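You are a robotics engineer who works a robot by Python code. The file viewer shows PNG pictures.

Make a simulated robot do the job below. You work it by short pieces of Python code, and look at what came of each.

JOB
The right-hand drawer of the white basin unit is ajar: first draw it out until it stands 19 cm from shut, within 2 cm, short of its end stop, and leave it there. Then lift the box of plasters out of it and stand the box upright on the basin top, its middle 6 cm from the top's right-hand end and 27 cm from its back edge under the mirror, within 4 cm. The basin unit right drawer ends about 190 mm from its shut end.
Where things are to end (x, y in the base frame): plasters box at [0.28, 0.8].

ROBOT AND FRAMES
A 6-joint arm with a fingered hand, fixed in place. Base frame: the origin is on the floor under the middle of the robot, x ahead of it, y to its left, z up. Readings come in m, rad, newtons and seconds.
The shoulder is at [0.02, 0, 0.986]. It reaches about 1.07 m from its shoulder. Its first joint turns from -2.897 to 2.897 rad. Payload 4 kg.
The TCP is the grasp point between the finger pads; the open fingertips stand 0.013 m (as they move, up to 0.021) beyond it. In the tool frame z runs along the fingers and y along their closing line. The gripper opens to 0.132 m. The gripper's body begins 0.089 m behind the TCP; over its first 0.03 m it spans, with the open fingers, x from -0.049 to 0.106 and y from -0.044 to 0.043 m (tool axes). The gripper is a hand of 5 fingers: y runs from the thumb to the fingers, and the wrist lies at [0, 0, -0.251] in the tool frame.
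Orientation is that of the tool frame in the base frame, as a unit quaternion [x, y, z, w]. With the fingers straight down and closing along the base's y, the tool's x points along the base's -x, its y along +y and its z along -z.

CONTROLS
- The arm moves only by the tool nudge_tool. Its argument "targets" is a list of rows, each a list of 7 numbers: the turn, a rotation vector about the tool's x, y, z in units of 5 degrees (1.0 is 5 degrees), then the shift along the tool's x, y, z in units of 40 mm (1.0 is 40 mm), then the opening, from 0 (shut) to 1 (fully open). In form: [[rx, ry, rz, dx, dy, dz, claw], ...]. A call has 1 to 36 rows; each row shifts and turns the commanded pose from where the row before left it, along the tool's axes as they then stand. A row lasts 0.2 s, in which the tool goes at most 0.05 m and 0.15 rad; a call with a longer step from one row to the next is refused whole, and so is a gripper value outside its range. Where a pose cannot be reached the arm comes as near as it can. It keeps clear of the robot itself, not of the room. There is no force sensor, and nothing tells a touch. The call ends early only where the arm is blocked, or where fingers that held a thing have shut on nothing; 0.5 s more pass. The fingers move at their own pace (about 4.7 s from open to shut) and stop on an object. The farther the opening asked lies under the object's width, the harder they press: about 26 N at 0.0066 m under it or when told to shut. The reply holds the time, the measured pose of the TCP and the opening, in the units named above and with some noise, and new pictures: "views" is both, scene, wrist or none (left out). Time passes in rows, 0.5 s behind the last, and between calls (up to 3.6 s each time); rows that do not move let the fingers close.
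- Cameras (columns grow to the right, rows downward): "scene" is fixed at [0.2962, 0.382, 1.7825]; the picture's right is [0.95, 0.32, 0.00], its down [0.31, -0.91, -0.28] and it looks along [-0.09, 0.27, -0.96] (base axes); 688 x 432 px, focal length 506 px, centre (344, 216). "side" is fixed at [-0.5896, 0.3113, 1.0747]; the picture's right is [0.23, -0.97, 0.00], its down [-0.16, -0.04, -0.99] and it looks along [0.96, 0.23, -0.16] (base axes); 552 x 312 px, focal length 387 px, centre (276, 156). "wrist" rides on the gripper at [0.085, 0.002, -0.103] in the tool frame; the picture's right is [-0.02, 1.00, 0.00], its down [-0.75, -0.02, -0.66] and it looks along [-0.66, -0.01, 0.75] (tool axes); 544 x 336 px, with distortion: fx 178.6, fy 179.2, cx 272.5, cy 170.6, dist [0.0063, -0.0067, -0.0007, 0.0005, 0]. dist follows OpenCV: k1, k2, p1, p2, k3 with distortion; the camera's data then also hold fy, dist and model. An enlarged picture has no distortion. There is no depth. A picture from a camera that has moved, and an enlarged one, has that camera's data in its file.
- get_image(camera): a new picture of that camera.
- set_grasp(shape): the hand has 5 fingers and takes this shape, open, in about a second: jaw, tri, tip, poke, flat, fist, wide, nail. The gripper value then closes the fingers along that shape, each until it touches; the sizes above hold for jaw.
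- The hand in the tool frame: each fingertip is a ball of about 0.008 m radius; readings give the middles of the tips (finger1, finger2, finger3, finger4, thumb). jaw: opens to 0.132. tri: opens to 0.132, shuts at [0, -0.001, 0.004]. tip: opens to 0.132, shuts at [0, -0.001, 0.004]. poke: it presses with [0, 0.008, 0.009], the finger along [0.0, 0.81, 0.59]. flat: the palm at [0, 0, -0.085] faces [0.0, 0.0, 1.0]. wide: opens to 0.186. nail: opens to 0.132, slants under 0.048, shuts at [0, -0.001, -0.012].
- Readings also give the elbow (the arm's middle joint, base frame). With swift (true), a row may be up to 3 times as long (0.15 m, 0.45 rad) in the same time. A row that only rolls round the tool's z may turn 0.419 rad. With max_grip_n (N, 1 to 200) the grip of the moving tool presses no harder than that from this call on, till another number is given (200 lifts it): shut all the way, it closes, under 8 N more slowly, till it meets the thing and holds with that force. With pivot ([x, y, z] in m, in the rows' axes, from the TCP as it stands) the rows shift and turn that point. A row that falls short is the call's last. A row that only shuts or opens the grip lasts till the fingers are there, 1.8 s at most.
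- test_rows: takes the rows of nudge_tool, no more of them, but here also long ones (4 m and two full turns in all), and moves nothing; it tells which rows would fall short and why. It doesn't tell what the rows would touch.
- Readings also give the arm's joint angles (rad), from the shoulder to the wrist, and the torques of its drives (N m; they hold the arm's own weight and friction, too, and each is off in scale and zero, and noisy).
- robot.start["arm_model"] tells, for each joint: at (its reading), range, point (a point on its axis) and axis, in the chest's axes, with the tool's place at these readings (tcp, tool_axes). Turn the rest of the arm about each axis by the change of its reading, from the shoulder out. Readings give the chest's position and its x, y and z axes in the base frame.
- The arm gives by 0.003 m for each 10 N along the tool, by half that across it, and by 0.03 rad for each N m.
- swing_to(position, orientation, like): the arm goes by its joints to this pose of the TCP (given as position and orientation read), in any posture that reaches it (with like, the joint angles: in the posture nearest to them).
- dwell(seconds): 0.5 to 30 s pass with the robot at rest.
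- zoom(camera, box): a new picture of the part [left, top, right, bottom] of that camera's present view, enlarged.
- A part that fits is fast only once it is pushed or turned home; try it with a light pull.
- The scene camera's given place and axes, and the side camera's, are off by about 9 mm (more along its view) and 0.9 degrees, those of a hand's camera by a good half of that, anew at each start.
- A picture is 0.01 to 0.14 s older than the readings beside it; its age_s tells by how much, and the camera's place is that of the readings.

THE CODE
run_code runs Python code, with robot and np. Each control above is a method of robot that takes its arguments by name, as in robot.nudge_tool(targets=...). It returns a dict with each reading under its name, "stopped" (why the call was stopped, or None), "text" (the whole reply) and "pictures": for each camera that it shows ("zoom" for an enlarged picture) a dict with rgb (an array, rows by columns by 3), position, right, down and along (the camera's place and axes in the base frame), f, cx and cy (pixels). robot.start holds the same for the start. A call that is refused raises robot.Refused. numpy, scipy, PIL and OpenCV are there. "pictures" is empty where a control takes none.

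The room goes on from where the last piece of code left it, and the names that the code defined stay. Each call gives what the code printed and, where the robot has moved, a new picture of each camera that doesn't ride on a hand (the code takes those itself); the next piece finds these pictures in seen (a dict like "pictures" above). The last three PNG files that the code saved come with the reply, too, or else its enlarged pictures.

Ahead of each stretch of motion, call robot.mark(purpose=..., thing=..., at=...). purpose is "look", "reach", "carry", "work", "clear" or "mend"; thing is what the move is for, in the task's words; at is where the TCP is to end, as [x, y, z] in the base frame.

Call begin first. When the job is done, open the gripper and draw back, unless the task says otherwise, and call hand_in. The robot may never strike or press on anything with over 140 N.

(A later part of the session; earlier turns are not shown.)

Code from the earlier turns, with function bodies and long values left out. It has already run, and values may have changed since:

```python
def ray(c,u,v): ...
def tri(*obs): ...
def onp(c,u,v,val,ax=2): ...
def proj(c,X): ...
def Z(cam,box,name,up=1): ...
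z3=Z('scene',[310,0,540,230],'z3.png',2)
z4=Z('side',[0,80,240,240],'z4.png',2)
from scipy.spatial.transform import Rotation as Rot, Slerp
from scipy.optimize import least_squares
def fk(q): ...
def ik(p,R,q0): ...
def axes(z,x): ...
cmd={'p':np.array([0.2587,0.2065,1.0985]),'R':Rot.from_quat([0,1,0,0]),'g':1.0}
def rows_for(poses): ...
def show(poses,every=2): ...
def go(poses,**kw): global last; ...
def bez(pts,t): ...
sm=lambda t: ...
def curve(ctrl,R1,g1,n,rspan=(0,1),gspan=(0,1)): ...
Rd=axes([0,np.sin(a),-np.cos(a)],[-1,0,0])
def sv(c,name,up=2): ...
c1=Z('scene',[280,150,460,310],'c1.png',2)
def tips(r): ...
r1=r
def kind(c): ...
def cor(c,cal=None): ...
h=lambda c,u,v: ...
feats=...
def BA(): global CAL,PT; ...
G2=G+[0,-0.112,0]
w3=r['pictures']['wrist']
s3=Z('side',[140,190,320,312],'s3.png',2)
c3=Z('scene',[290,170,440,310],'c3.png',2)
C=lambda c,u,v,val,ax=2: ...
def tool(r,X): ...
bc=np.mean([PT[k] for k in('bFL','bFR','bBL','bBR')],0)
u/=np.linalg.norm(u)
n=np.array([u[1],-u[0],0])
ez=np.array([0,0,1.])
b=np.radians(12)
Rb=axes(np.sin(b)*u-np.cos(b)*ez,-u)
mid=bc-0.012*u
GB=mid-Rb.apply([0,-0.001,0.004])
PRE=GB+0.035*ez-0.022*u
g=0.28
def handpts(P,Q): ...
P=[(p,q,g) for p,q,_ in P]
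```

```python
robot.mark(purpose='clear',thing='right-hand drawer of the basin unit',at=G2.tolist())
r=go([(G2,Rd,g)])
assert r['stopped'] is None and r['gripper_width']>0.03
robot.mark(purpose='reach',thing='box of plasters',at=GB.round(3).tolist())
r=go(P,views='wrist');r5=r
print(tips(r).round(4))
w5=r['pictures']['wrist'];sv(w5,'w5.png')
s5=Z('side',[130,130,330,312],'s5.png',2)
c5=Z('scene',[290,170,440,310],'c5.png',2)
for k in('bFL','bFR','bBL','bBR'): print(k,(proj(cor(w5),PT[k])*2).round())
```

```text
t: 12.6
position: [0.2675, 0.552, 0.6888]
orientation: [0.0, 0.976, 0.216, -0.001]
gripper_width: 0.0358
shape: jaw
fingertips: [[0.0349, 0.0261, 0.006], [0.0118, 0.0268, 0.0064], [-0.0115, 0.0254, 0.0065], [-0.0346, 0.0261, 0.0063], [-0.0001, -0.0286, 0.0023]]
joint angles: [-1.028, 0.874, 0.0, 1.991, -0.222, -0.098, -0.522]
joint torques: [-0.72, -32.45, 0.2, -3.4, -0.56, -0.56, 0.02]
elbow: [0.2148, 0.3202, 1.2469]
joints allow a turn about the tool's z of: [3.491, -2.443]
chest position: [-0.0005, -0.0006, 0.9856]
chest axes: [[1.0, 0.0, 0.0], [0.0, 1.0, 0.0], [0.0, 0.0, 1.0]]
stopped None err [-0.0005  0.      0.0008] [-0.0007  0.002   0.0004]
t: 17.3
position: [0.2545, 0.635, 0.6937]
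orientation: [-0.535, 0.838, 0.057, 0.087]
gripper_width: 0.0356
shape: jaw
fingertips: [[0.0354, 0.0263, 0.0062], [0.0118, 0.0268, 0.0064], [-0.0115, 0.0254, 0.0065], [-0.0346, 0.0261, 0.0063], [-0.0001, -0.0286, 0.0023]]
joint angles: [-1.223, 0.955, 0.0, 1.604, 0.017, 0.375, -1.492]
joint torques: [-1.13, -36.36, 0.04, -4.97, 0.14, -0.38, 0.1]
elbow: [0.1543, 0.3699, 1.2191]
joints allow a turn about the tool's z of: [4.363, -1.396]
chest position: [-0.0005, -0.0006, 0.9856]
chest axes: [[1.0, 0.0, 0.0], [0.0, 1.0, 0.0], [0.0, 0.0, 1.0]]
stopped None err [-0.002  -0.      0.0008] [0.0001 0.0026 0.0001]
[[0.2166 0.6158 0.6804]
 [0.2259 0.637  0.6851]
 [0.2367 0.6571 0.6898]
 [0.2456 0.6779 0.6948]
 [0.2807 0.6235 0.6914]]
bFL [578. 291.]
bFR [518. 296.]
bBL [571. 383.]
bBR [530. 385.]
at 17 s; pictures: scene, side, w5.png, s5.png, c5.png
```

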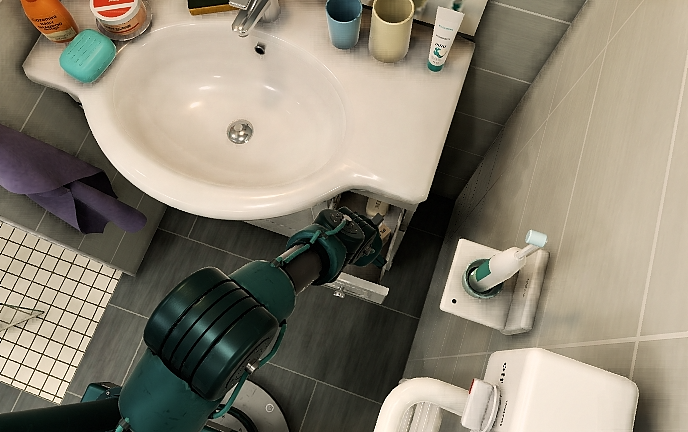

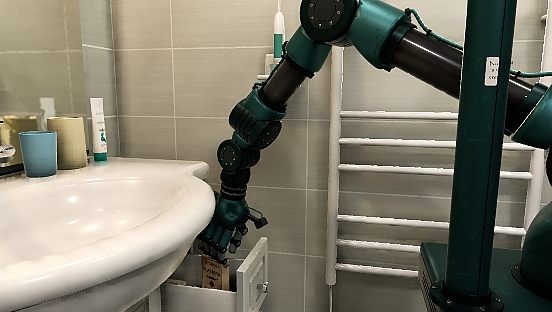

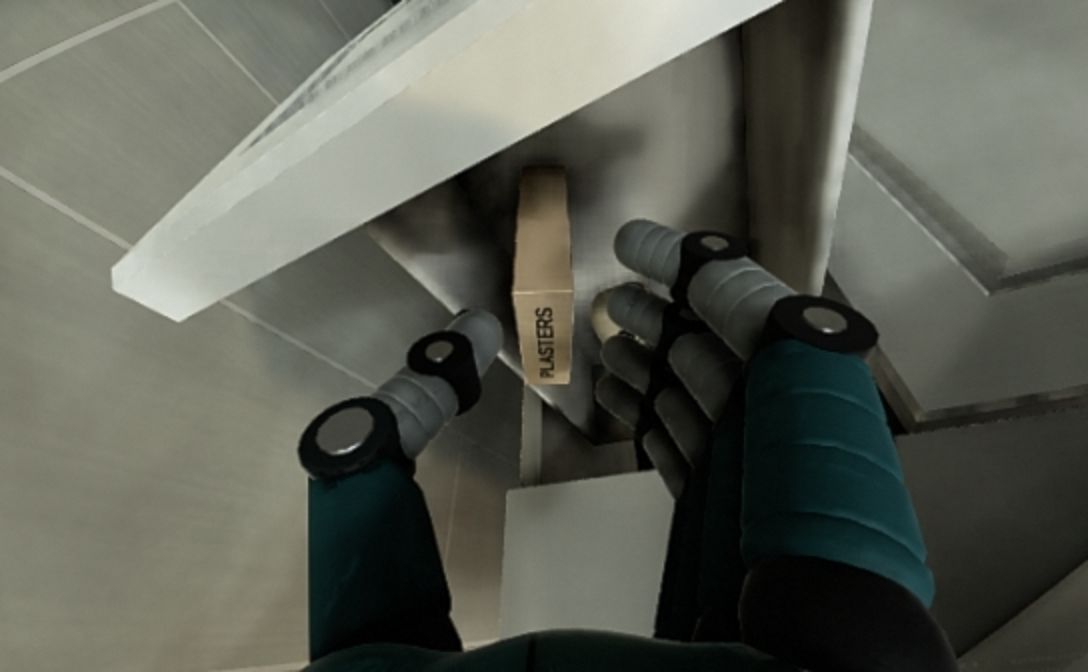

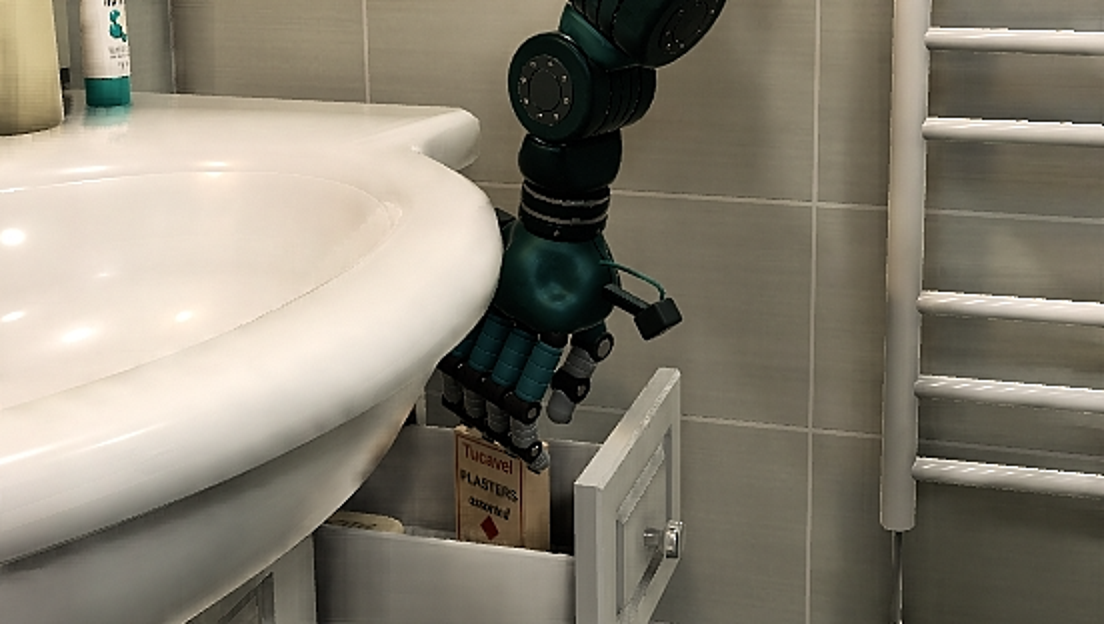

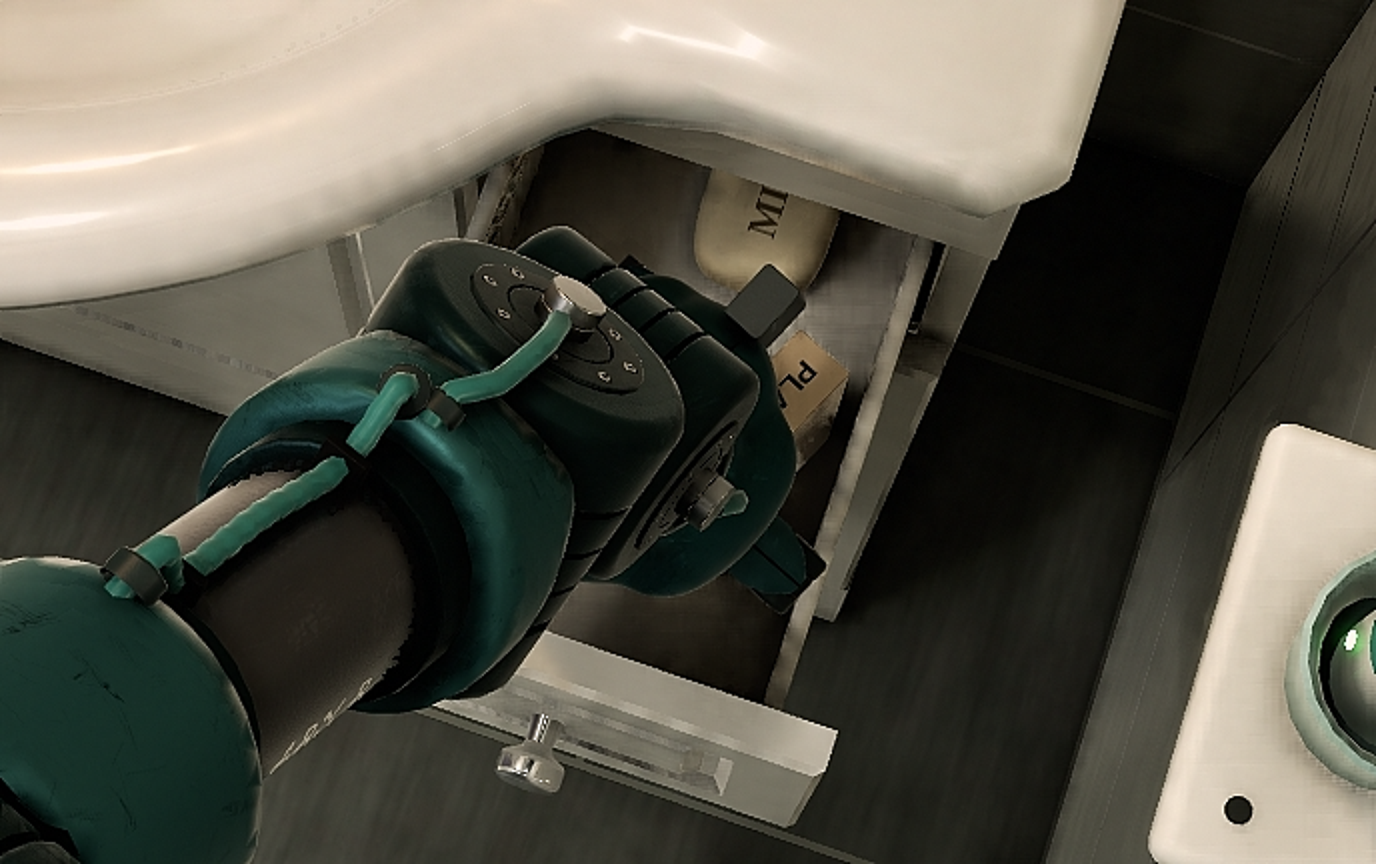

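```python
X=tri(h(cor(c5),768,264),h(cor(s5),498,207));print(X,tool(r5,X[0]))
for x in (0.195,0.205,0.215): X=C(s5,646,339,x,0);print(X,tool(r5,X))
for k,uv in dict(bFL=(574,290),bFR=(513,292),bBL=(569,383),bBR=(527,383),btr2=(180,321),apron=(506,491)).items(): feats[k].append(h(w5,*uv))
feats['btr2'].append(h(c5,838,731))
feats['bFRb']=[h(c3,704,569),h(w5,522,168)]
BA()
```

```text
(array([0.2652, 0.6665, 0.8442]), [0.0042, 0.0042]) [-0.0635  0.0039 -0.1404]
[0.195  0.534  0.7822] [ 0.0958  0.0117 -0.1107]
[0.205  0.5369 0.7785] [ 0.0899  0.0039 -0.1057]
[0.215  0.5397 0.7748] [ 0.0841 -0.0041 -0.1007]
cost 44.64398896066965 276
[[ 0.0025  0.0012  0.0042 -0.0005 -0.0046 -0.0053]
 [ 0.0013 -0.0001  0.0045  0.0011  0.0067 -0.0059]
 [-0.0014 -0.0062  0.0036 -0.0073 -0.0058  0.0022]]
knob [0.2355 0.6327 0.6255] [0.0012, 0.0007, 0.0004, 0.0007, 0.0002]
btr [0.3346 0.6733 0.7087] [0.0005, 0.0009, 0.0007, 0.0005, 0.0008]
ftr [0.3343 0.6582 0.7036] [0.0007, 0.0008, 0.0006, 0.0011]
fbr [0.3345 0.658  0.5562] [0.0008, 0.0003, 0.0006, 0.0011]
btl [0.136  0.6719 0.7103] [0.0003, 0.0003]
recBR [0.3048 0.6559 0.5889] [0.0008, 0.0004, 0.001]
recTR [0.3045 0.6568 0.6771] [0.0006, 0.0004, 0.0006, 0.0007]
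apron [0.3371 0.7399 0.7127] [0.0001, 0.0004, 0.0009, 0.0011]
boxFL [0.2479 0.7476 0.6708] [0.0003, 0.0005, 0.0006]
boxFR [0.2697 0.7377 0.6708] [0.0004, 0.0002, 0.0003]
plinth [0.3371 0.7395 0.0048] [0.0008, 0.0008, 0.0013]
doorBR [0.3345 0.7364 0.1084] [0.0001, 0.0001]
doorrec [0.3054 0.7356 0.1371] [0.0001, 0.0001]
tubeL [0.2564 0.9825 1.0604] [0.0001, 0.0001]
tubeR [0.3027 0.9829 1.0602] [0.0003, 0.0003]
tubebase [0.28   0.9831 0.8986] [0.0003, 0.0003]
btl2 [0.1347 0.5616 0.7095] [0.0, 0.0]
bFL [0.2471 0.6379 0.6682] [0.0005, 0.0005, 0.0002]
bFR [0.2692 0.6276 0.6694] [0.0003, 0.0005, 0.0007]
bBL [0.2787 0.7062 0.6675] [0.0006, 0.0007, 0.0003, 0.0005]
bBR [0.3002 0.6954 0.6684] [0.0004, 0.0008, 0.0004]
knob2 [0.2344 0.5228 0.6258] [0.0005, 0.0005]
btr2 [0.3345 0.5627 0.7083] [0.0007, 0.0005, 0.0006, 0.0009]
bFRb [0.2702 0.629  0.5693] [0.0003, 0.0003]
at 17 s; pictures: none, as the robot has not moved
```

```python
bc=np.mean([PT[k] for k in('bFL','bFR','bBL','bBR')],0)
mid=bc-0.013*u;mid[2]=0.652
GB=mid-Rb.apply([0,-0.001,0.004]);print(GB)
robot.mark(purpose='reach',thing='box of plasters',at=GB.round(3).tolist())
P=curve([GB],Rb,g,6)+[(GB,Rb,0.1)]
r=go(P,views='wrist',max_grip_n=12);r6=r
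print(tips(r).round(4))
w6=r['pictures']['wrist'];sv(w6,'w6.png')
s6=Z('side',[140,190,320,312],'s6.png',2)
```

```text
[0.26705885 0.6546636  0.65591259]
t: 20.1
position: [0.266, 0.6559, 0.6557]
orientation: [-0.535, 0.838, 0.057, 0.087]
gripper_width: 0.0209
shape: jaw
fingertips: [[0.0352, 0.0133, 0.0039], [0.0123, 0.019, 0.0059], [-0.0123, 0.0181, 0.0048], [-0.0348, 0.0165, 0.0042], [0.0004, -0.0196, 0.0028]]
joint angles: [-1.218, 1.052, 0.0, 1.496, 0.016, 0.386, -1.496]
joint torques: [-0.37, -38.66, 0.12, -5.64, 0.08, -0.27, 0.09]
elbow: [0.1644, 0.3877, 1.1767]
joints allow a turn about the tool's z of: [4.363, -1.396]
chest position: [-0.0005, -0.0006, 0.9856]
chest axes: [[1.0, 0.0, 0.0], [0.0, 1.0, 0.0], [0.0, 0.0, 1.0]]
stopped None err [-0.0011  0.0012 -0.0002] [0.0001 0.0026 0.0001]
[[0.2398 0.631  0.6446]
 [0.2442 0.6541 0.6474]
 [0.2551 0.6753 0.6536]
 [0.2657 0.6945 0.6588]
 [0.2839 0.6478 0.6528]]
at 20 s; pictures: scene, side, w6.png, s6.png
```

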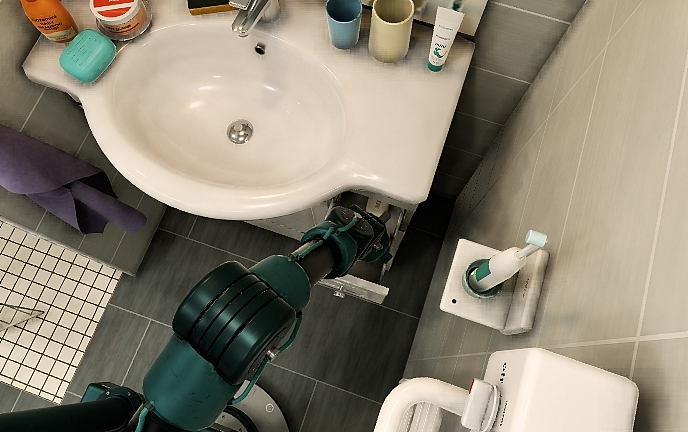

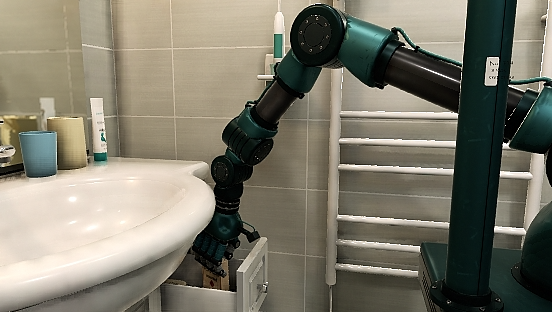

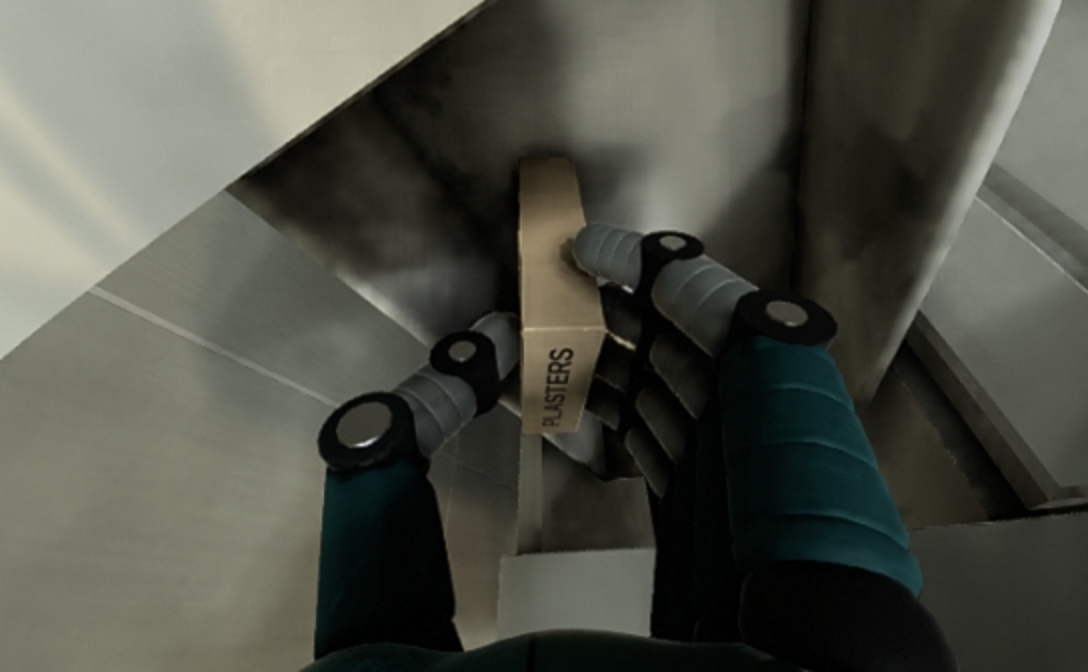

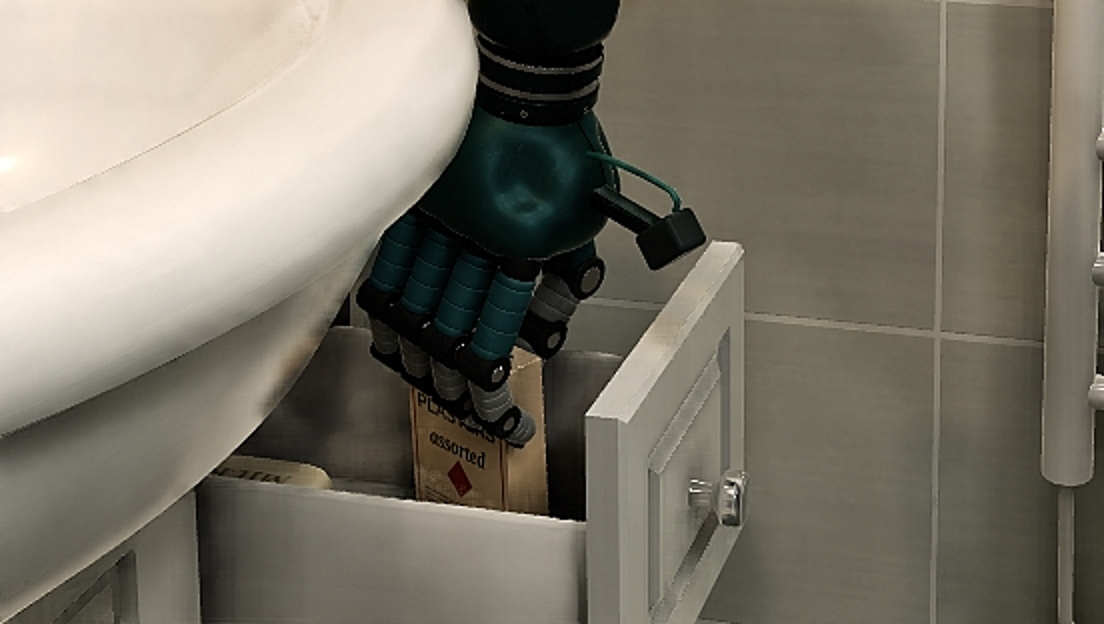

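```python
def along(segs,N):
    pts=[];p=cmd['p']
    for s in segs:
        pts+=[bez([p]+s,t) for t in np.linspace(0,1,80)];p=np.array(s[-1],float)
    pts=np.array(pts);L=np.r_[0,np.cumsum(np.linalg.norm(np.diff(pts,axis=0),axis=1))]
    return [np.array([np.interp(sm(i/N)*L[-1],L,pts[:,k]) for k in range(3)]) for i in range(1,N+1)]
tgt=np.array([0.282,0.798,0])
PL=GB+(tgt-bc)*[1,1,0]+[0.003,0,0];PL[2]=GB[2]+(0.8995-0.569)
HOV=PL+[0,0,0.02]
pp=along([[[0.265,0.65,0.685],[0.256,0.616,0.69],[0.256,0.616,0.76]],[[0.256,0.616,0.96]],[[0.256,0.616,1.065],[HOV[0],HOV[1]-0.02,1.065],HOV]],28)
P=[(p,Rb,0.1) for p in pp]
show(P,1);print(PL)
t=robot.test_rows(targets=rows_for(P))['text'];print(t)
assert t.startswith('every row')
assert all(p[1]<0.632 for p in pp if 0.70<p[2]<1.003)
robot.mark(purpose='carry',thing='box of plasters',at=PL.round(3).tolist())
r=go(P,views='wrist');r7=r
w7=Z('wrist',[200,60,360,230],'w7.png',2)
s7=Z('side',[110,90,240,190],'s7.png',2)
c7=Z('scene',[350,90,470,210],'c7.png',2)
```

```text
0 [0.267 0.654 0.658] q [-1.22  1.05  0.    1.5   0.02  0.38 -1.5 ] e0.0000 wr [0.24 0.61 0.9 ] el [0.16 0.39 1.18]
1 [0.266 0.653 0.664] q [-1.22  1.04  0.    1.51  0.02  0.39 -1.5 ] e0.0000 wr [0.24 0.61 0.91] el [0.16 0.39 1.18]
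2 [0.265 0.648 0.672] q [-1.22  1.01  0.    1.53  0.02  0.39 -1.5 ] e0.0000 wr [0.24 0.6  0.92] el [0.16 0.38 1.19]
3 [0.263 0.641 0.682] q [-1.22  0.99  0.    1.57  0.02  0.38 -1.5 ] e0.0000 wr [0.24 0.59 0.93] el [0.16 0.38 1.2 ]
4 [0.26  0.632 0.695] q [-1.22  0.95  0.    1.61  0.02  0.37 -1.5 ] e0.0000 wr [0.24 0.58 0.94] el [0.16 0.37 1.22]
5 [0.258 0.624 0.712] q [-1.21  0.91  0.    1.64  0.02  0.38 -1.5 ] e0.0000 wr [0.24 0.58 0.96] el [0.15 0.36 1.23]
6 [0.257 0.618 0.732] q [-1.21  0.87  0.    1.67  0.02  0.4  -1.5 ] e0.0000 wr [0.23 0.57 0.98] el [0.15 0.35 1.25]
7 [0.256 0.616 0.755] q [-1.21  0.83  0.    1.68  0.02  0.43 -1.5 ] e0.0000 wr [0.23 0.57 1.  ] el [0.15 0.34 1.26]
8 [0.256 0.616 0.78 ] q [-1.21  0.79  0.    1.67  0.02  0.47 -1.5 ] e0.0000 wr [0.23 0.57 1.03] el [0.14 0.33 1.28]
9 [0.256 0.616 0.806] q [-1.21  0.75  0.    1.66  0.02  0.52 -1.5 ] e0.0000 wr [0.23 0.57 1.05] el [0.14 0.32 1.29]
10 [0.256 0.616 0.833] q [-1.21  0.71  0.    1.65  0.02  0.57 -1.51] e0.0000 wr [0.23 0.57 1.08] el [0.13 0.31 1.3 ]
11 [0.256 0.616 0.862] q [-1.21  0.67  0.    1.63  0.02  0.63 -1.51] e0.0000 wr [0.23 0.57 1.11] el [0.13 0.29 1.32]
12 [0.256 0.616 0.891] q [-1.21  0.64  0.    1.61  0.02  0.69 -1.51] e0.0000 wr [0.23 0.57 1.14] el [0.13 0.28 1.33]
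13 [0.256 0.616 0.92 ] q [-1.21  0.6   0.    1.58  0.02  0.75 -1.51] e0.0000 wr [0.23 0.57 1.17] el [0.12 0.27 1.34]
14 [0.256 0.616 0.95 ] q [-1.21  0.57  0.    1.54  0.02  0.82 -1.51] e0.0000 wr [0.23 0.57 1.2 ] el [0.12 0.26 1.35]
15 [0.256 0.618 0.979] q [-1.21  0.55  0.    1.49  0.03  0.89 -1.51] e0.0000 wr [0.23 0.57 1.22] el [0.12 0.26 1.35]
16 [0.258 0.628 1.005] q [-1.22  0.56  0.    1.41  0.03  0.97 -1.52] e0.0000 wr [0.24 0.58 1.25] el [0.11 0.26 1.35]
17 [0.26  0.646 1.025] q [-1.23  0.59  0.    1.3   0.04  1.05 -1.52] e0.0000 wr [0.24 0.6  1.27] el [0.12 0.27 1.34]
18 [0.264 0.669 1.038] q [-1.23  0.64  0.    1.17  0.05  1.13 -1.52] e0.0000 wr [0.24 0.62 1.28] el [0.12 0.29 1.33]
19 [0.267 0.693 1.044] q [-1.24  0.7   0.    1.03  0.06  1.2  -1.52] e0.0000 wr [0.25 0.65 1.29] el [0.12 0.31 1.31]
20 [0.27  0.715 1.046] q [-1.25  0.77  0.    0.88  0.08  1.27 -1.54] e0.0000 wr [0.25 0.67 1.29] el [0.13 0.33 1.28]
21 [0.273 0.736 1.043] q [-1.26  0.85  0.    0.73  0.12  1.35 -1.56] e0.0000 wr [0.25 0.69 1.29] el [0.13 0.35 1.25]
22 [0.275 0.754 1.038] q [-1.27  0.94  0.    0.57  0.19  1.42 -1.63] e0.0000 wr [0.25 0.71 1.28] el [0.13 0.37 1.22]
23 [0.277 0.767 1.03 ] q [-1.28  1.02  0.    0.43  0.28  1.48 -1.71] e0.0028 wr [0.26 0.72 1.27] el [0.14 0.39 1.19]
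24 [0.278 0.777 1.021] q [-1.28  1.05  0.    0.38  0.23  1.49 -1.66] e0.0057 wr [0.26 0.72 1.27] el [0.14 0.4  1.18]
25 [0.278 0.783 1.014] q [-1.28  1.07  0.    0.36  0.21  1.49 -1.64] e0.0068 wr [0.26 0.73 1.26] el [0.14 0.4  1.17]
26 [0.278 0.785 1.008] q [-1.28  1.08  0.    0.35  0.21  1.49 -1.64] e0.0070 wr [0.26 0.73 1.25] el [0.14 0.4  1.16]
27 [0.278 0.786 1.006] q [-1.28  1.09  0.    0.35  0.21  1.49 -1.64] e0.0069 wr [0.26 0.73 1.25] el [0.14 0.4  1.16]
max step 0.02937257756520761 0.0
[0.27827287 0.78587316 0.98641259]
would fall short: row 24, 25 (row 24: the arm is stretched; short by 0.005 m and 0.0 rad; no clear posture reaches the last pose from here; it does with the tool turned by [0.244, -0.105, 0.0] rad about the base axes)
fingertips at the last pose, as now bent (base frame): [[0.251, 0.761, 0.995], [0.256, 0.784, 0.998], [0.267, 0.805, 1.004], [0.277, 0.825, 1.009], [0.296, 0.778, 1.004]]
Traceback (most recent call last):
  File "code18", line 15, in <module>
    assert t.startswith('every row')
           ~~~~~~~~~~~~^^^^^^^^^^^^^
AssertionError
at 20 s; pictures: scene, side
```

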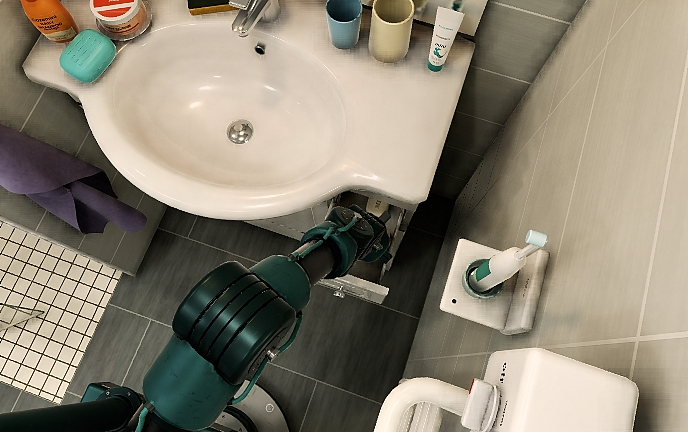

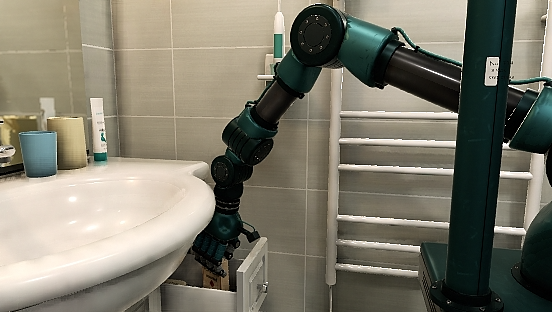

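```python
dims=np.array([0.024,0.075,0.0995])
CN={'FL':[-1,-1,1],'FR':[1,-1,1],'BL':[-1,1,1],'BR':[1,1,1],'fl':[-1,-1,-1],'fr':[1,-1,-1],'bl':[-1,1,-1],'br':[1,1,-1]}
R0=Rot.from_matrix(np.c_[n,u,ez])
def fitbox(obs,c0):
    def f(x):
        R=R0*Rot.from_rotvec(x[3:]);out=[]
        for k,c,a,b_ in obs:
            p,d=ray(cor(c),a/2,b_/2);out+=list(np.cross(d,x[:3]+R.apply(np.array(CN[k])*dims/2)-p))
        return np.array(out)*1000
    s=least_squares(f,np.r_[c0,0,0,0]);R=R0*Rot.from_rotvec(s.x[3:])
    print('centre',s.x[:3].round(4),'rot(n,u,z) deg',np.degrees(s.x[3:]).round(1),'rms mm',np.sqrt(np.mean(s.fun**2)).round(2),'bottom z',[(s.x[:3]+R.apply(np.array(CN[k])*dims/2))[2].round(4) for k in('fl','fr','bl','br')])
    return s.x[:3],R
fitbox([('FL',w5,574,290),('FR',w5,513,292),('BL',w5,569,383),('BR',w5,527,383),('fl',w5,566,167),('fr',w5,522,168)],[.27,.66,.62])
cB,RB=fitbox([('FL',w6,607,327),('FR',w6,523,329),('BL',w6,578,431),('BR',w6,524,432),('fl',w6,573,158),('fr',w6,519,160),('FR',s6,541,357)],[.27,.66,.62])
def upright(RB):
    zb=RB.apply(ez);ax=np.cross(zb,ez);return Rot.from_rotvec(ax/np.linalg.norm(ax)*np.arcsin(np.linalg.norm(ax)))
dR=upright(RB);Rp=dR*Rb
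off=dR.apply(cB-GB);print(off)
for t in ([0.28,0.795],[0.279,0.79],[0.278,0.786],[0.277,0.782]):
    PL=np.r_[t,0.8995+0.05]-off
    for dz in (0,0.015):
        q,e=ik(PL+[0,0,dz],Rp,[-1.25,0.8,0,0.8,0,1.3,-1.5]);print(t,dz,PL.round(4),q.round(2),round(e,4))
```

```text
centre [0.2749 0.6692 0.6168] rot(n,u,z) deg [0.4 0.2 0.3] rms mm 0.33 bottom z [np.float64(0.5668), np.float64(0.5668), np.float64(0.5674), np.float64(0.5673)]
centre [0.2736 0.6683 0.6194] rot(n,u,z) deg [ 0.7 -2.6 -3.4] rms mm 0.44 bottom z [np.float64(0.5687), np.float64(0.5698), np.float64(0.5697), np.float64(0.5708)]
[ 0.00487059  0.01404478 -0.03659845]
[0.28, 0.795] 0 [0.2751 0.781  0.9861] [-1.23  1.07  0.    0.43 -0.19  1.43 -1.28] 0.0
[0.28, 0.795] 0.015 [0.2751 0.781  0.9861] [-1.22  1.08  0.    0.37 -0.24  1.48 -1.23] 0.0028
[0.279, 0.79] 0 [0.2741 0.776  0.9861] [-1.23  1.03  0.    0.53 -0.13  1.38 -1.34] 0.0
[0.279, 0.79] 0.015 [0.2741 0.776  0.9861] [-1.22  1.07  0.    0.4  -0.28  1.47 -1.2 ] 0.0
[0.278, 0.786] 0 [0.2731 0.772  0.9861] [-1.23  1.    0.    0.59 -0.11  1.35 -1.35] 0.0
[0.278, 0.786] 0.015 [0.2731 0.772  0.9861] [-1.23  1.01  0.    0.51 -0.16  1.41 -1.31] 0.0
[0.277, 0.782] 0 [0.2721 0.768  0.9861] [-1.24  0.98  0.    0.64 -0.1   1.32 -1.37] 0.0
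[0.277, 0.782] 0.015 [0.2721 0.768  0.9861] [-1.23  0.99  0.    0.57 -0.13  1.38 -1.34] 0.0
at 20 s; pictures: none, as the robot has not moved
```

```python
PL=np.r_[0.278,0.786,0.8995+0.05]-off;HOV=PL+[0,0,0.015]
pp=along([[[0.265,0.65,0.685],[0.256,0.614,0.69],[0.256,0.614,0.76]],[[0.256,0.614,0.95]],[[0.256,0.614,1.06],[HOV[0],HOV[1]-0.035,1.04],HOV]],26)
sl=Slerp([0,1],Rot.concatenate([Rb,Rp]))
P=[(p,sl(sm((i-8)/12)),0.1) for i,p in enumerate(pp)]
show(P,1)
t=robot.test_rows(targets=rows_for(P))['text'];print(t)
assert t.startswith('every row')
assert all(p[1]<0.632 for p in pp if 0.70<p[2]<1.0)
robot.mark(purpose='carry',thing='box of plasters',at=PL.round(3).tolist())
r=go(P,views='wrist');r7=r
w7=Z('wrist',[200,60,360,230],'w7.png',2)
s7=Z('side',[110,90,240,190],'s7.png',2)
c7=Z('scene',[350,90,470,210],'c7.png',2)
```

```text
0 [0.267 0.654 0.658] q [-1.22  1.05  0.    1.5   0.02  0.38 -1.5 ] e0.0000 wr [0.24 0.61 0.9 ] el [0.16 0.39 1.18]
1 [0.266 0.652 0.664] q [-1.22  1.03  0.    1.51  0.02  0.39 -1.5 ] e0.0000 wr [0.24 0.6  0.91] el [0.16 0.39 1.18]
2 [0.265 0.647 0.673] q [-1.22  1.01  0.    1.54  0.02  0.38 -1.5 ] e0.0000 wr [0.24 0.6  0.92] el [0.16 0.38 1.19]
3 [0.262 0.639 0.684] q [-1.22  0.98  0.    1.58  0.02  0.38 -1.5 ] e0.0000 wr [0.24 0.59 0.93] el [0.16 0.38 1.21]
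4 [0.26  0.629 0.698] q [-1.21  0.94  0.    1.62  0.02  0.37 -1.5 ] e0.0000 wr [0.24 0.58 0.94] el [0.16 0.37 1.22]
5 [0.258 0.62  0.716] q [-1.21  0.9   0.    1.66  0.02  0.38 -1.5 ] e0.0000 wr [0.24 0.57 0.96] el [0.15 0.36 1.24]
6 [0.256 0.615 0.738] q [-1.21  0.85  0.    1.68  0.02  0.4  -1.5 ] e0.0000 wr [0.23 0.57 0.98] el [0.15 0.35 1.25]
7 [0.256 0.614 0.763] q [-1.21  0.81  0.    1.68  0.02  0.44 -1.5 ] e0.0000 wr [0.23 0.57 1.01] el [0.15 0.34 1.27]
8 [0.256 0.614 0.789] q [-1.21  0.77  0.    1.68  0.02  0.49 -1.51] e0.0000 wr [0.23 0.57 1.04] el [0.14 0.32 1.28]
9 [0.256 0.614 0.817] q [-1.21  0.73  0.    1.66  0.02  0.54 -1.51] e0.0000 wr [0.23 0.57 1.06] el [0.14 0.31 1.3 ]
10 [0.256 0.614 0.846] q [-1.21  0.69  0.    1.65  0.01  0.6  -1.51] e0.0000 wr [0.23 0.57 1.09] el [0.13 0.3  1.31]
11 [0.256 0.614 0.876] q [-1.21  0.65  0.    1.62  0.01  0.66 -1.51] e0.0000 wr [0.24 0.57 1.12] el [0.13 0.29 1.32]
12 [0.256 0.614 0.906] q [-1.21  0.62  0.    1.6   0.    0.72 -1.5 ] e0.0000 wr [0.24 0.57 1.15] el [0.13 0.28 1.33]
13 [0.256 0.614 0.936] q [-1.2   0.58  0.    1.56 -0.    0.79 -1.5 ] e0.0000 wr [0.24 0.57 1.18] el [0.12 0.27 1.34]
14 [0.256 0.615 0.966] q [-1.2   0.56  0.    1.52 -0.01  0.86 -1.49] e0.0000 wr [0.24 0.57 1.21] el [0.12 0.26 1.35]
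15 [0.257 0.623 0.994] q [-1.2   0.55  0.    1.44 -0.03  0.94 -1.48] e0.0000 wr [0.24 0.57 1.24] el [0.12 0.25 1.35]
16 [0.259 0.64  1.016] q [-1.2   0.58  0.    1.34 -0.04  1.02 -1.47] e0.0000 wr [0.25 0.59 1.26] el [0.12 0.26 1.34]
17 [0.262 0.663 1.028] q [-1.21  0.63  0.    1.21 -0.05  1.1  -1.45] e0.0000 wr [0.25 0.61 1.27] el [0.13 0.28 1.33]
18 [0.265 0.687 1.032] q [-1.21  0.69  0.    1.08 -0.07  1.16 -1.43] e0.0000 wr [0.25 0.64 1.28] el [0.13 0.3  1.31]
19 [0.268 0.709 1.031] q [-1.22  0.76  0.    0.96 -0.08  1.22 -1.41] e0.0000 wr [0.26 0.66 1.28] el [0.14 0.32 1.29]
20 [0.27  0.729 1.026] q [-1.22  0.82  0.    0.84 -0.09  1.27 -1.39] e0.0000 wr [0.26 0.68 1.27] el [0.14 0.34 1.27]
21 [0.272 0.745 1.02 ] q [-1.23  0.88  0.    0.73 -0.11  1.32 -1.37] e0.0000 wr [0.26 0.69 1.27] el [0.15 0.35 1.24]
22 [0.273 0.757 1.013] q [-1.23  0.94  0.    0.64 -0.12  1.36 -1.35] e0.0000 wr [0.26 0.71 1.26] el [0.15 0.37 1.22]
23 [0.273 0.766 1.007] q [-1.23  0.98  0.    0.57 -0.14  1.39 -1.33] e0.0000 wr [0.26 0.72 1.25] el [0.15 0.38 1.21]
24 [0.273 0.77  1.003] q [-1.23  1.01  0.    0.53 -0.16  1.4  -1.32] e0.0000 wr [0.26 0.72 1.25] el [0.16 0.38 1.2 ]
25 [0.273 0.772 1.001] q [-1.23  1.01  0.    0.51 -0.16  1.41 -1.31] e0.0000 wr [0.26 0.72 1.25] el [0.16 0.38 1.19]
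max step 0.030087497504043492 0.005748569310768273
every row is in reach
fingertips at the last pose, as now bent (base frame): [[0.245, 0.748, 0.991], [0.251, 0.771, 0.994], [0.261, 0.791, 0.999], [0.272, 0.811, 1.004], [0.291, 0.764, 0.998]]
t: 25.8
position: [0.2721, 0.7725, 1.0011]
orientation: [-0.533, 0.84, 0.073, 0.074]
gripper_width: 0.0203
shape: jaw
fingertips: [[0.0355, 0.0133, 0.0036], [0.0119, 0.019, 0.0054], [-0.0123, 0.0181, 0.0048], [-0.0351, 0.0163, 0.005], [0.0, -0.0194, 0.0031]]
joint angles: [-1.23, 1.014, 0.0, 0.515, -0.152, 1.407, -1.321]
joint torques: [-0.74, -41.79, 0.56, -7.72, 0.09, -0.37, 0.04]
elbow: [0.1542, 0.3841, 1.193]
joints allow a turn about the tool's z of: [4.363, -1.92]
chest position: [-0.0005, -0.0006, 0.9856]
chest axes: [[1.0, 0.0, 0.0], [0.0, 1.0, 0.0], [0.0, 0.0, 1.0]]
stopped None err [-0.001   0.0005  0.    ] [ 0.0032 -0.0032 -0.0012]
at 26 s; pictures: scene, side, w7.png, s7.png, c7.png
```

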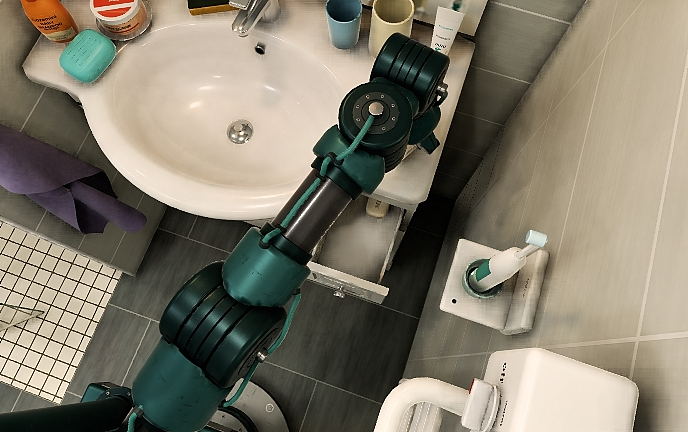

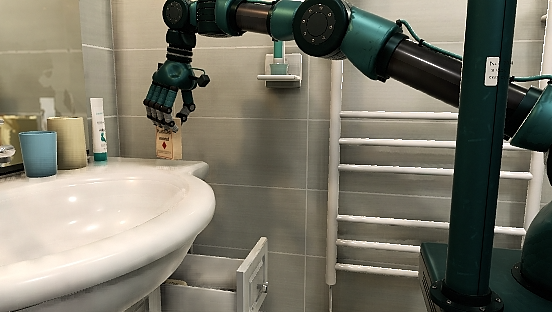

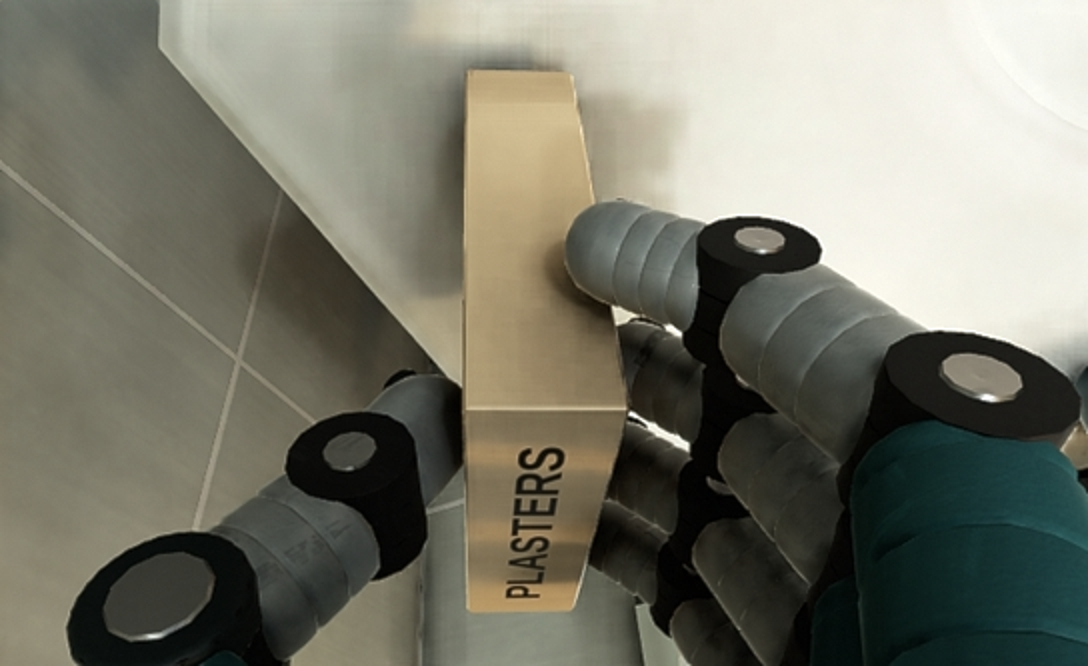

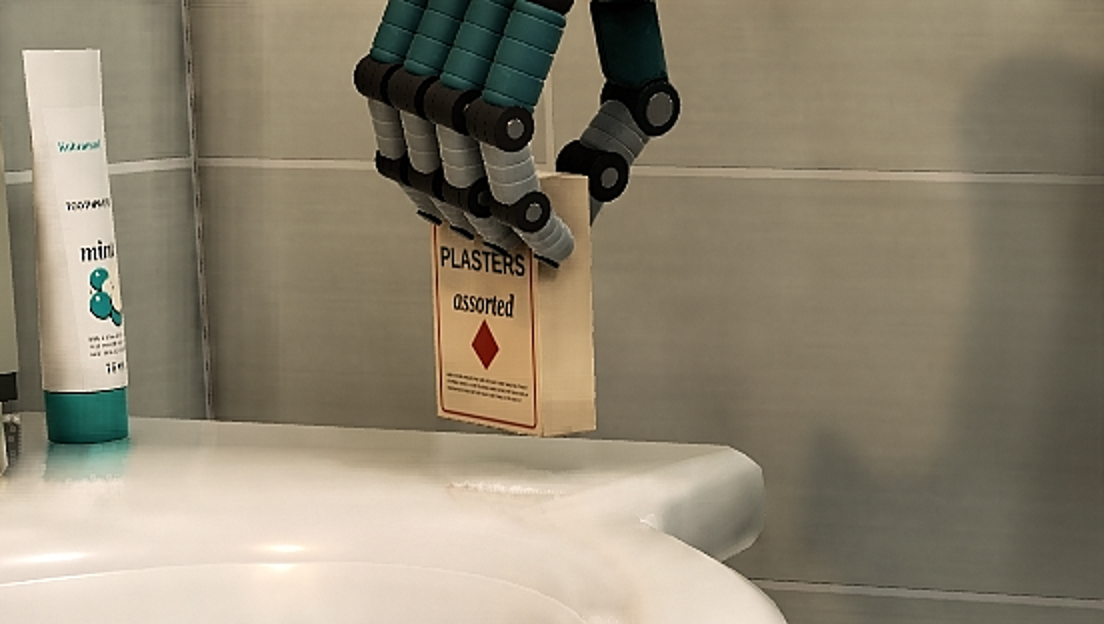

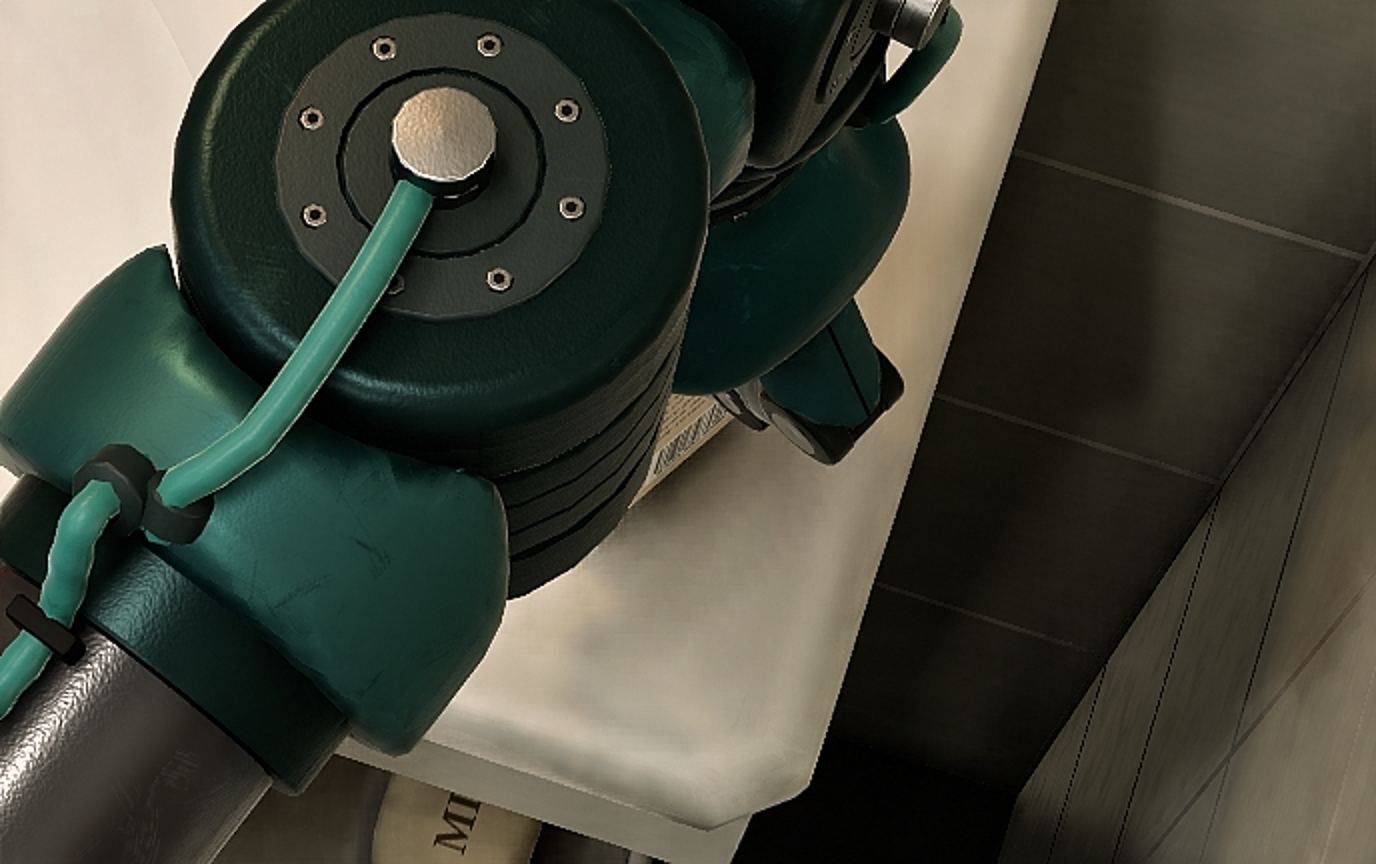

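```python
ow=[('FL',w7,627,408),('FR',w7,467,408),('BL',w7,575,611),('BR',w7,468,612),('fl',w7,571,71),('fr',w7,468,70)]
os_=[('FR',s7,588,176),('fr',s7,596,429),('fl',s7,542,437),('bl',s7,438,417)]
fitbox(ow,[.28,.78,.96])
cB,RB=fitbox(ow+os_,[.28,.78,.96])
for k,c,a_,b_ in os_:
    X=cB+RB.apply(np.array(CN[k])*dims/2);print(k,X.round(4),C(c,a_,b_,X[0],0))
print('tube foot',C(s7,88,440,0.280,0),'edge',C(s7,400,429,0.33,0),C(s7,720,445,0.33,0),C(s7,400,429,0.343,0))
print('corner',tri(h(cor(c7),810,783),h(cor(w7),159,47)))
```

```text
centre [0.2786 0.7853 0.9645] rot(n,u,z) deg [-0.1  0.6 -3.9] rms mm 0.18 bottom z [np.float64(0.915), np.float64(0.9147), np.float64(0.9147), np.float64(0.9145)]
centre [0.2786 0.7852 0.9646] rot(n,u,z) deg [-0.3  0.5 -4. ] rms mm 0.23 bottom z [np.float64(0.9152), np.float64(0.915), np.float64(0.9148), np.float64(0.9146)]
FR [0.2715 0.7467 1.0145] [0.2715 0.747  1.0143]
fr [0.2705 0.7466 0.915 ] [0.2705 0.7465 0.9157]
fl [0.2495 0.7582 0.9152] [0.2495 0.7585 0.9154]
bl [0.2857 0.8238 0.9148] [0.2857 0.8238 0.9146]
tube foot [0.28   0.9831 0.8988] edge [0.33   0.8681 0.9005] [0.33   0.7211 0.9004] [0.343  0.876  0.8981]
corner (array([0.345 , 0.716 , 0.8843]), [0.0016, 0.0016])
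at 26 s; pictures: none, as the robot has not moved
```

```python
PL=HOV+[0,0,-0.016]
robot.mark(purpose='carry',thing='box of plasters',at=PL.round(3).tolist())
r=go(curve([PL],Rp,0.1,5));r8=r
w8=Z('wrist',[200,60,360,230],'w8.png',2)
s8=Z('side',[110,90,240,190],'s8.png',2)
```

```text
t: 27.1
position: [0.2721, 0.7722, 0.9858]
orientation: [-0.533, 0.84, 0.073, 0.074]
gripper_width: 0.0202
shape: jaw
fingertips: [[0.0355, 0.0133, 0.0036], [0.0119, 0.019, 0.0054], [-0.0123, 0.0181, 0.0048], [-0.0351, 0.0163, 0.005], [0.0, -0.0194, 0.0031]]
joint angles: [-1.237, 0.995, 0.0, 0.597, -0.103, 1.34, -1.365]
joint torques: [-0.98, -39.48, -0.03, -7.09, 0.09, -0.15, 0.01]
elbow: [0.1532, 0.38, 1.1971]
joints allow a turn about the tool's z of: [4.363, -1.571]
chest position: [-0.0005, -0.0006, 0.9856]
chest axes: [[1.0, 0.0, 0.0], [0.0, 1.0, 0.0], [0.0, 0.0, 1.0]]
stopped None err [-0.001   0.0002  0.0007] [ 0.0032 -0.0032 -0.0012]
at 27 s; pictures: scene, side, w8.png, s8.png
```

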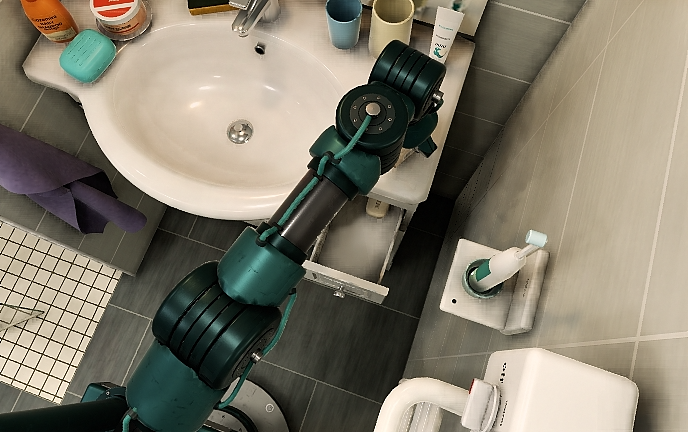

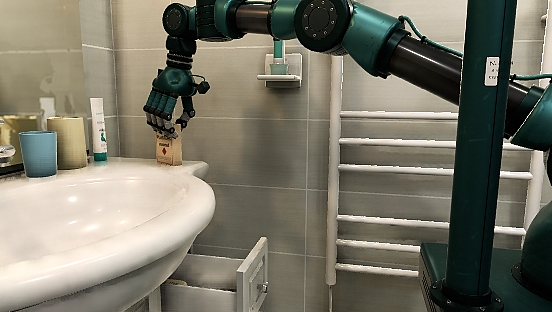

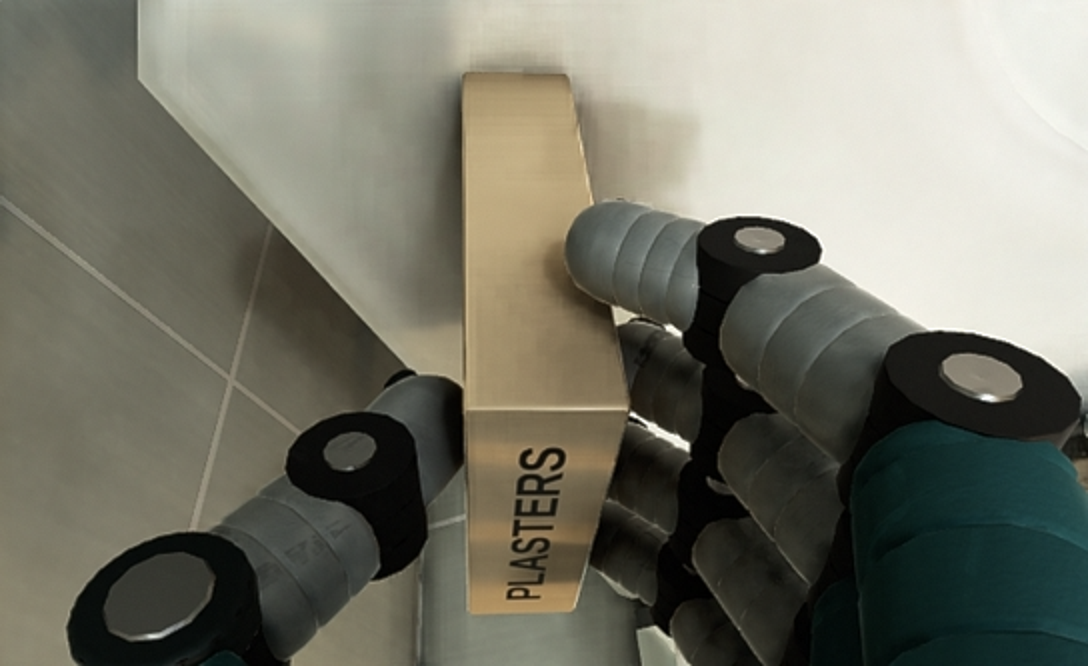

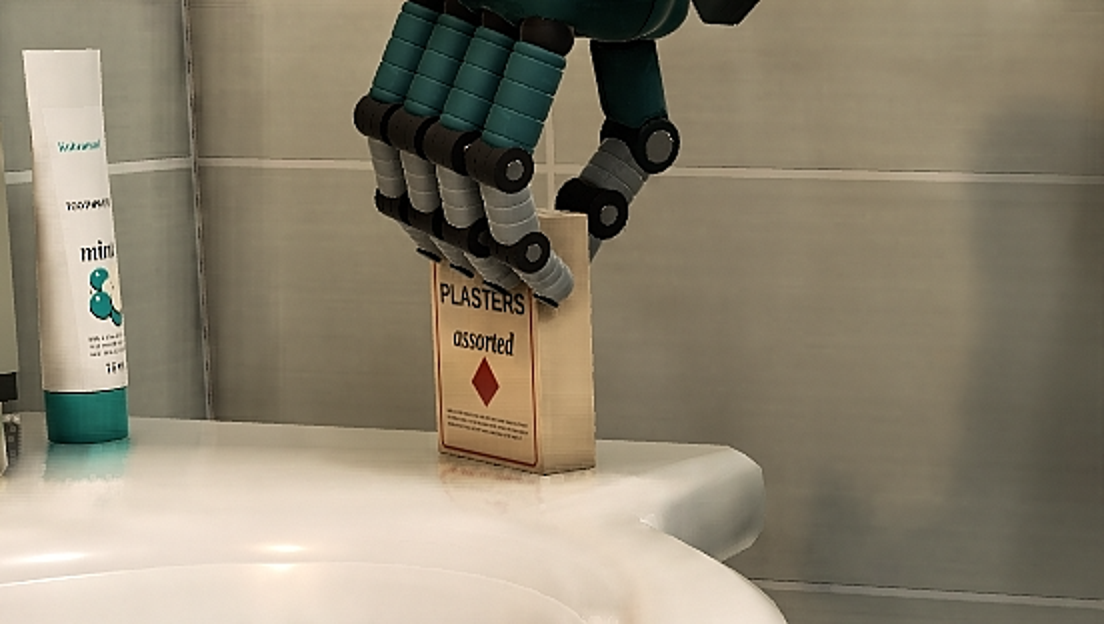

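```python
ub=RB.apply([0,1,0]);ub[2]=0
END=np.array([0.19,0.60,1.08])
P=[(PL,Rp,0.42)]
cmd['g']=0.42
P+=curve([PL-0.05*ub+0.05*ez,END],Rp,0.95,13)
cmd['g']=0.1
t=robot.test_rows(targets=rows_for(P))['text'];print(t)
assert t.startswith('every row')
robot.mark(purpose='clear',thing='box of plasters',at=END.tolist())
r=go(P,views='wrist');r9=r
w9=r['pictures']['wrist'];sv(w9,'w9.png')
s9=Z('side',[90,110,300,312],'s9.png',2)
c9=Z('scene',[290,100,470,315],'c9.png',2)
```

```text
every row is in reach
fingertips at the last pose, as now bent (base frame): [[0.163, 0.576, 1.07], [0.167, 0.599, 1.073], [0.178, 0.619, 1.078], [0.19, 0.639, 1.083], [0.208, 0.592, 1.076]]
t: 31.6
position: [0.1898, 0.5991, 1.0771]
orientation: [-0.533, 0.84, 0.073, 0.074]
gripper_width: 0.1132
shape: jaw
fingertips: [[0.0345, 0.0685, 0.005], [0.0128, 0.0685, 0.0066], [-0.0114, 0.0684, 0.0055], [-0.0348, 0.0688, 0.0056], [-0.0007, -0.0674, 0.0036]]
joint angles: [-1.286, 0.408, 0.0, 1.45, -0.028, 1.077, -1.391]
joint torques: [-0.19, -27.17, 0.42, -7.61, -0.08, -0.31, 0.01]
elbow: [0.0784, 0.2106, 1.388]
joints allow a turn about the tool's z of: [4.363, -1.571]
chest position: [-0.0005, -0.0006, 0.9856]
chest axes: [[1.0, 0.0, 0.0], [0.0, 1.0, 0.0], [0.0, 0.0, 1.0]]
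stopped None err [-0.0002 -0.0009 -0.0029] [ 0.0032 -0.0032 -0.0012]
at 32 s; pictures: scene, side, w9.png, s9.png, c9.png
```

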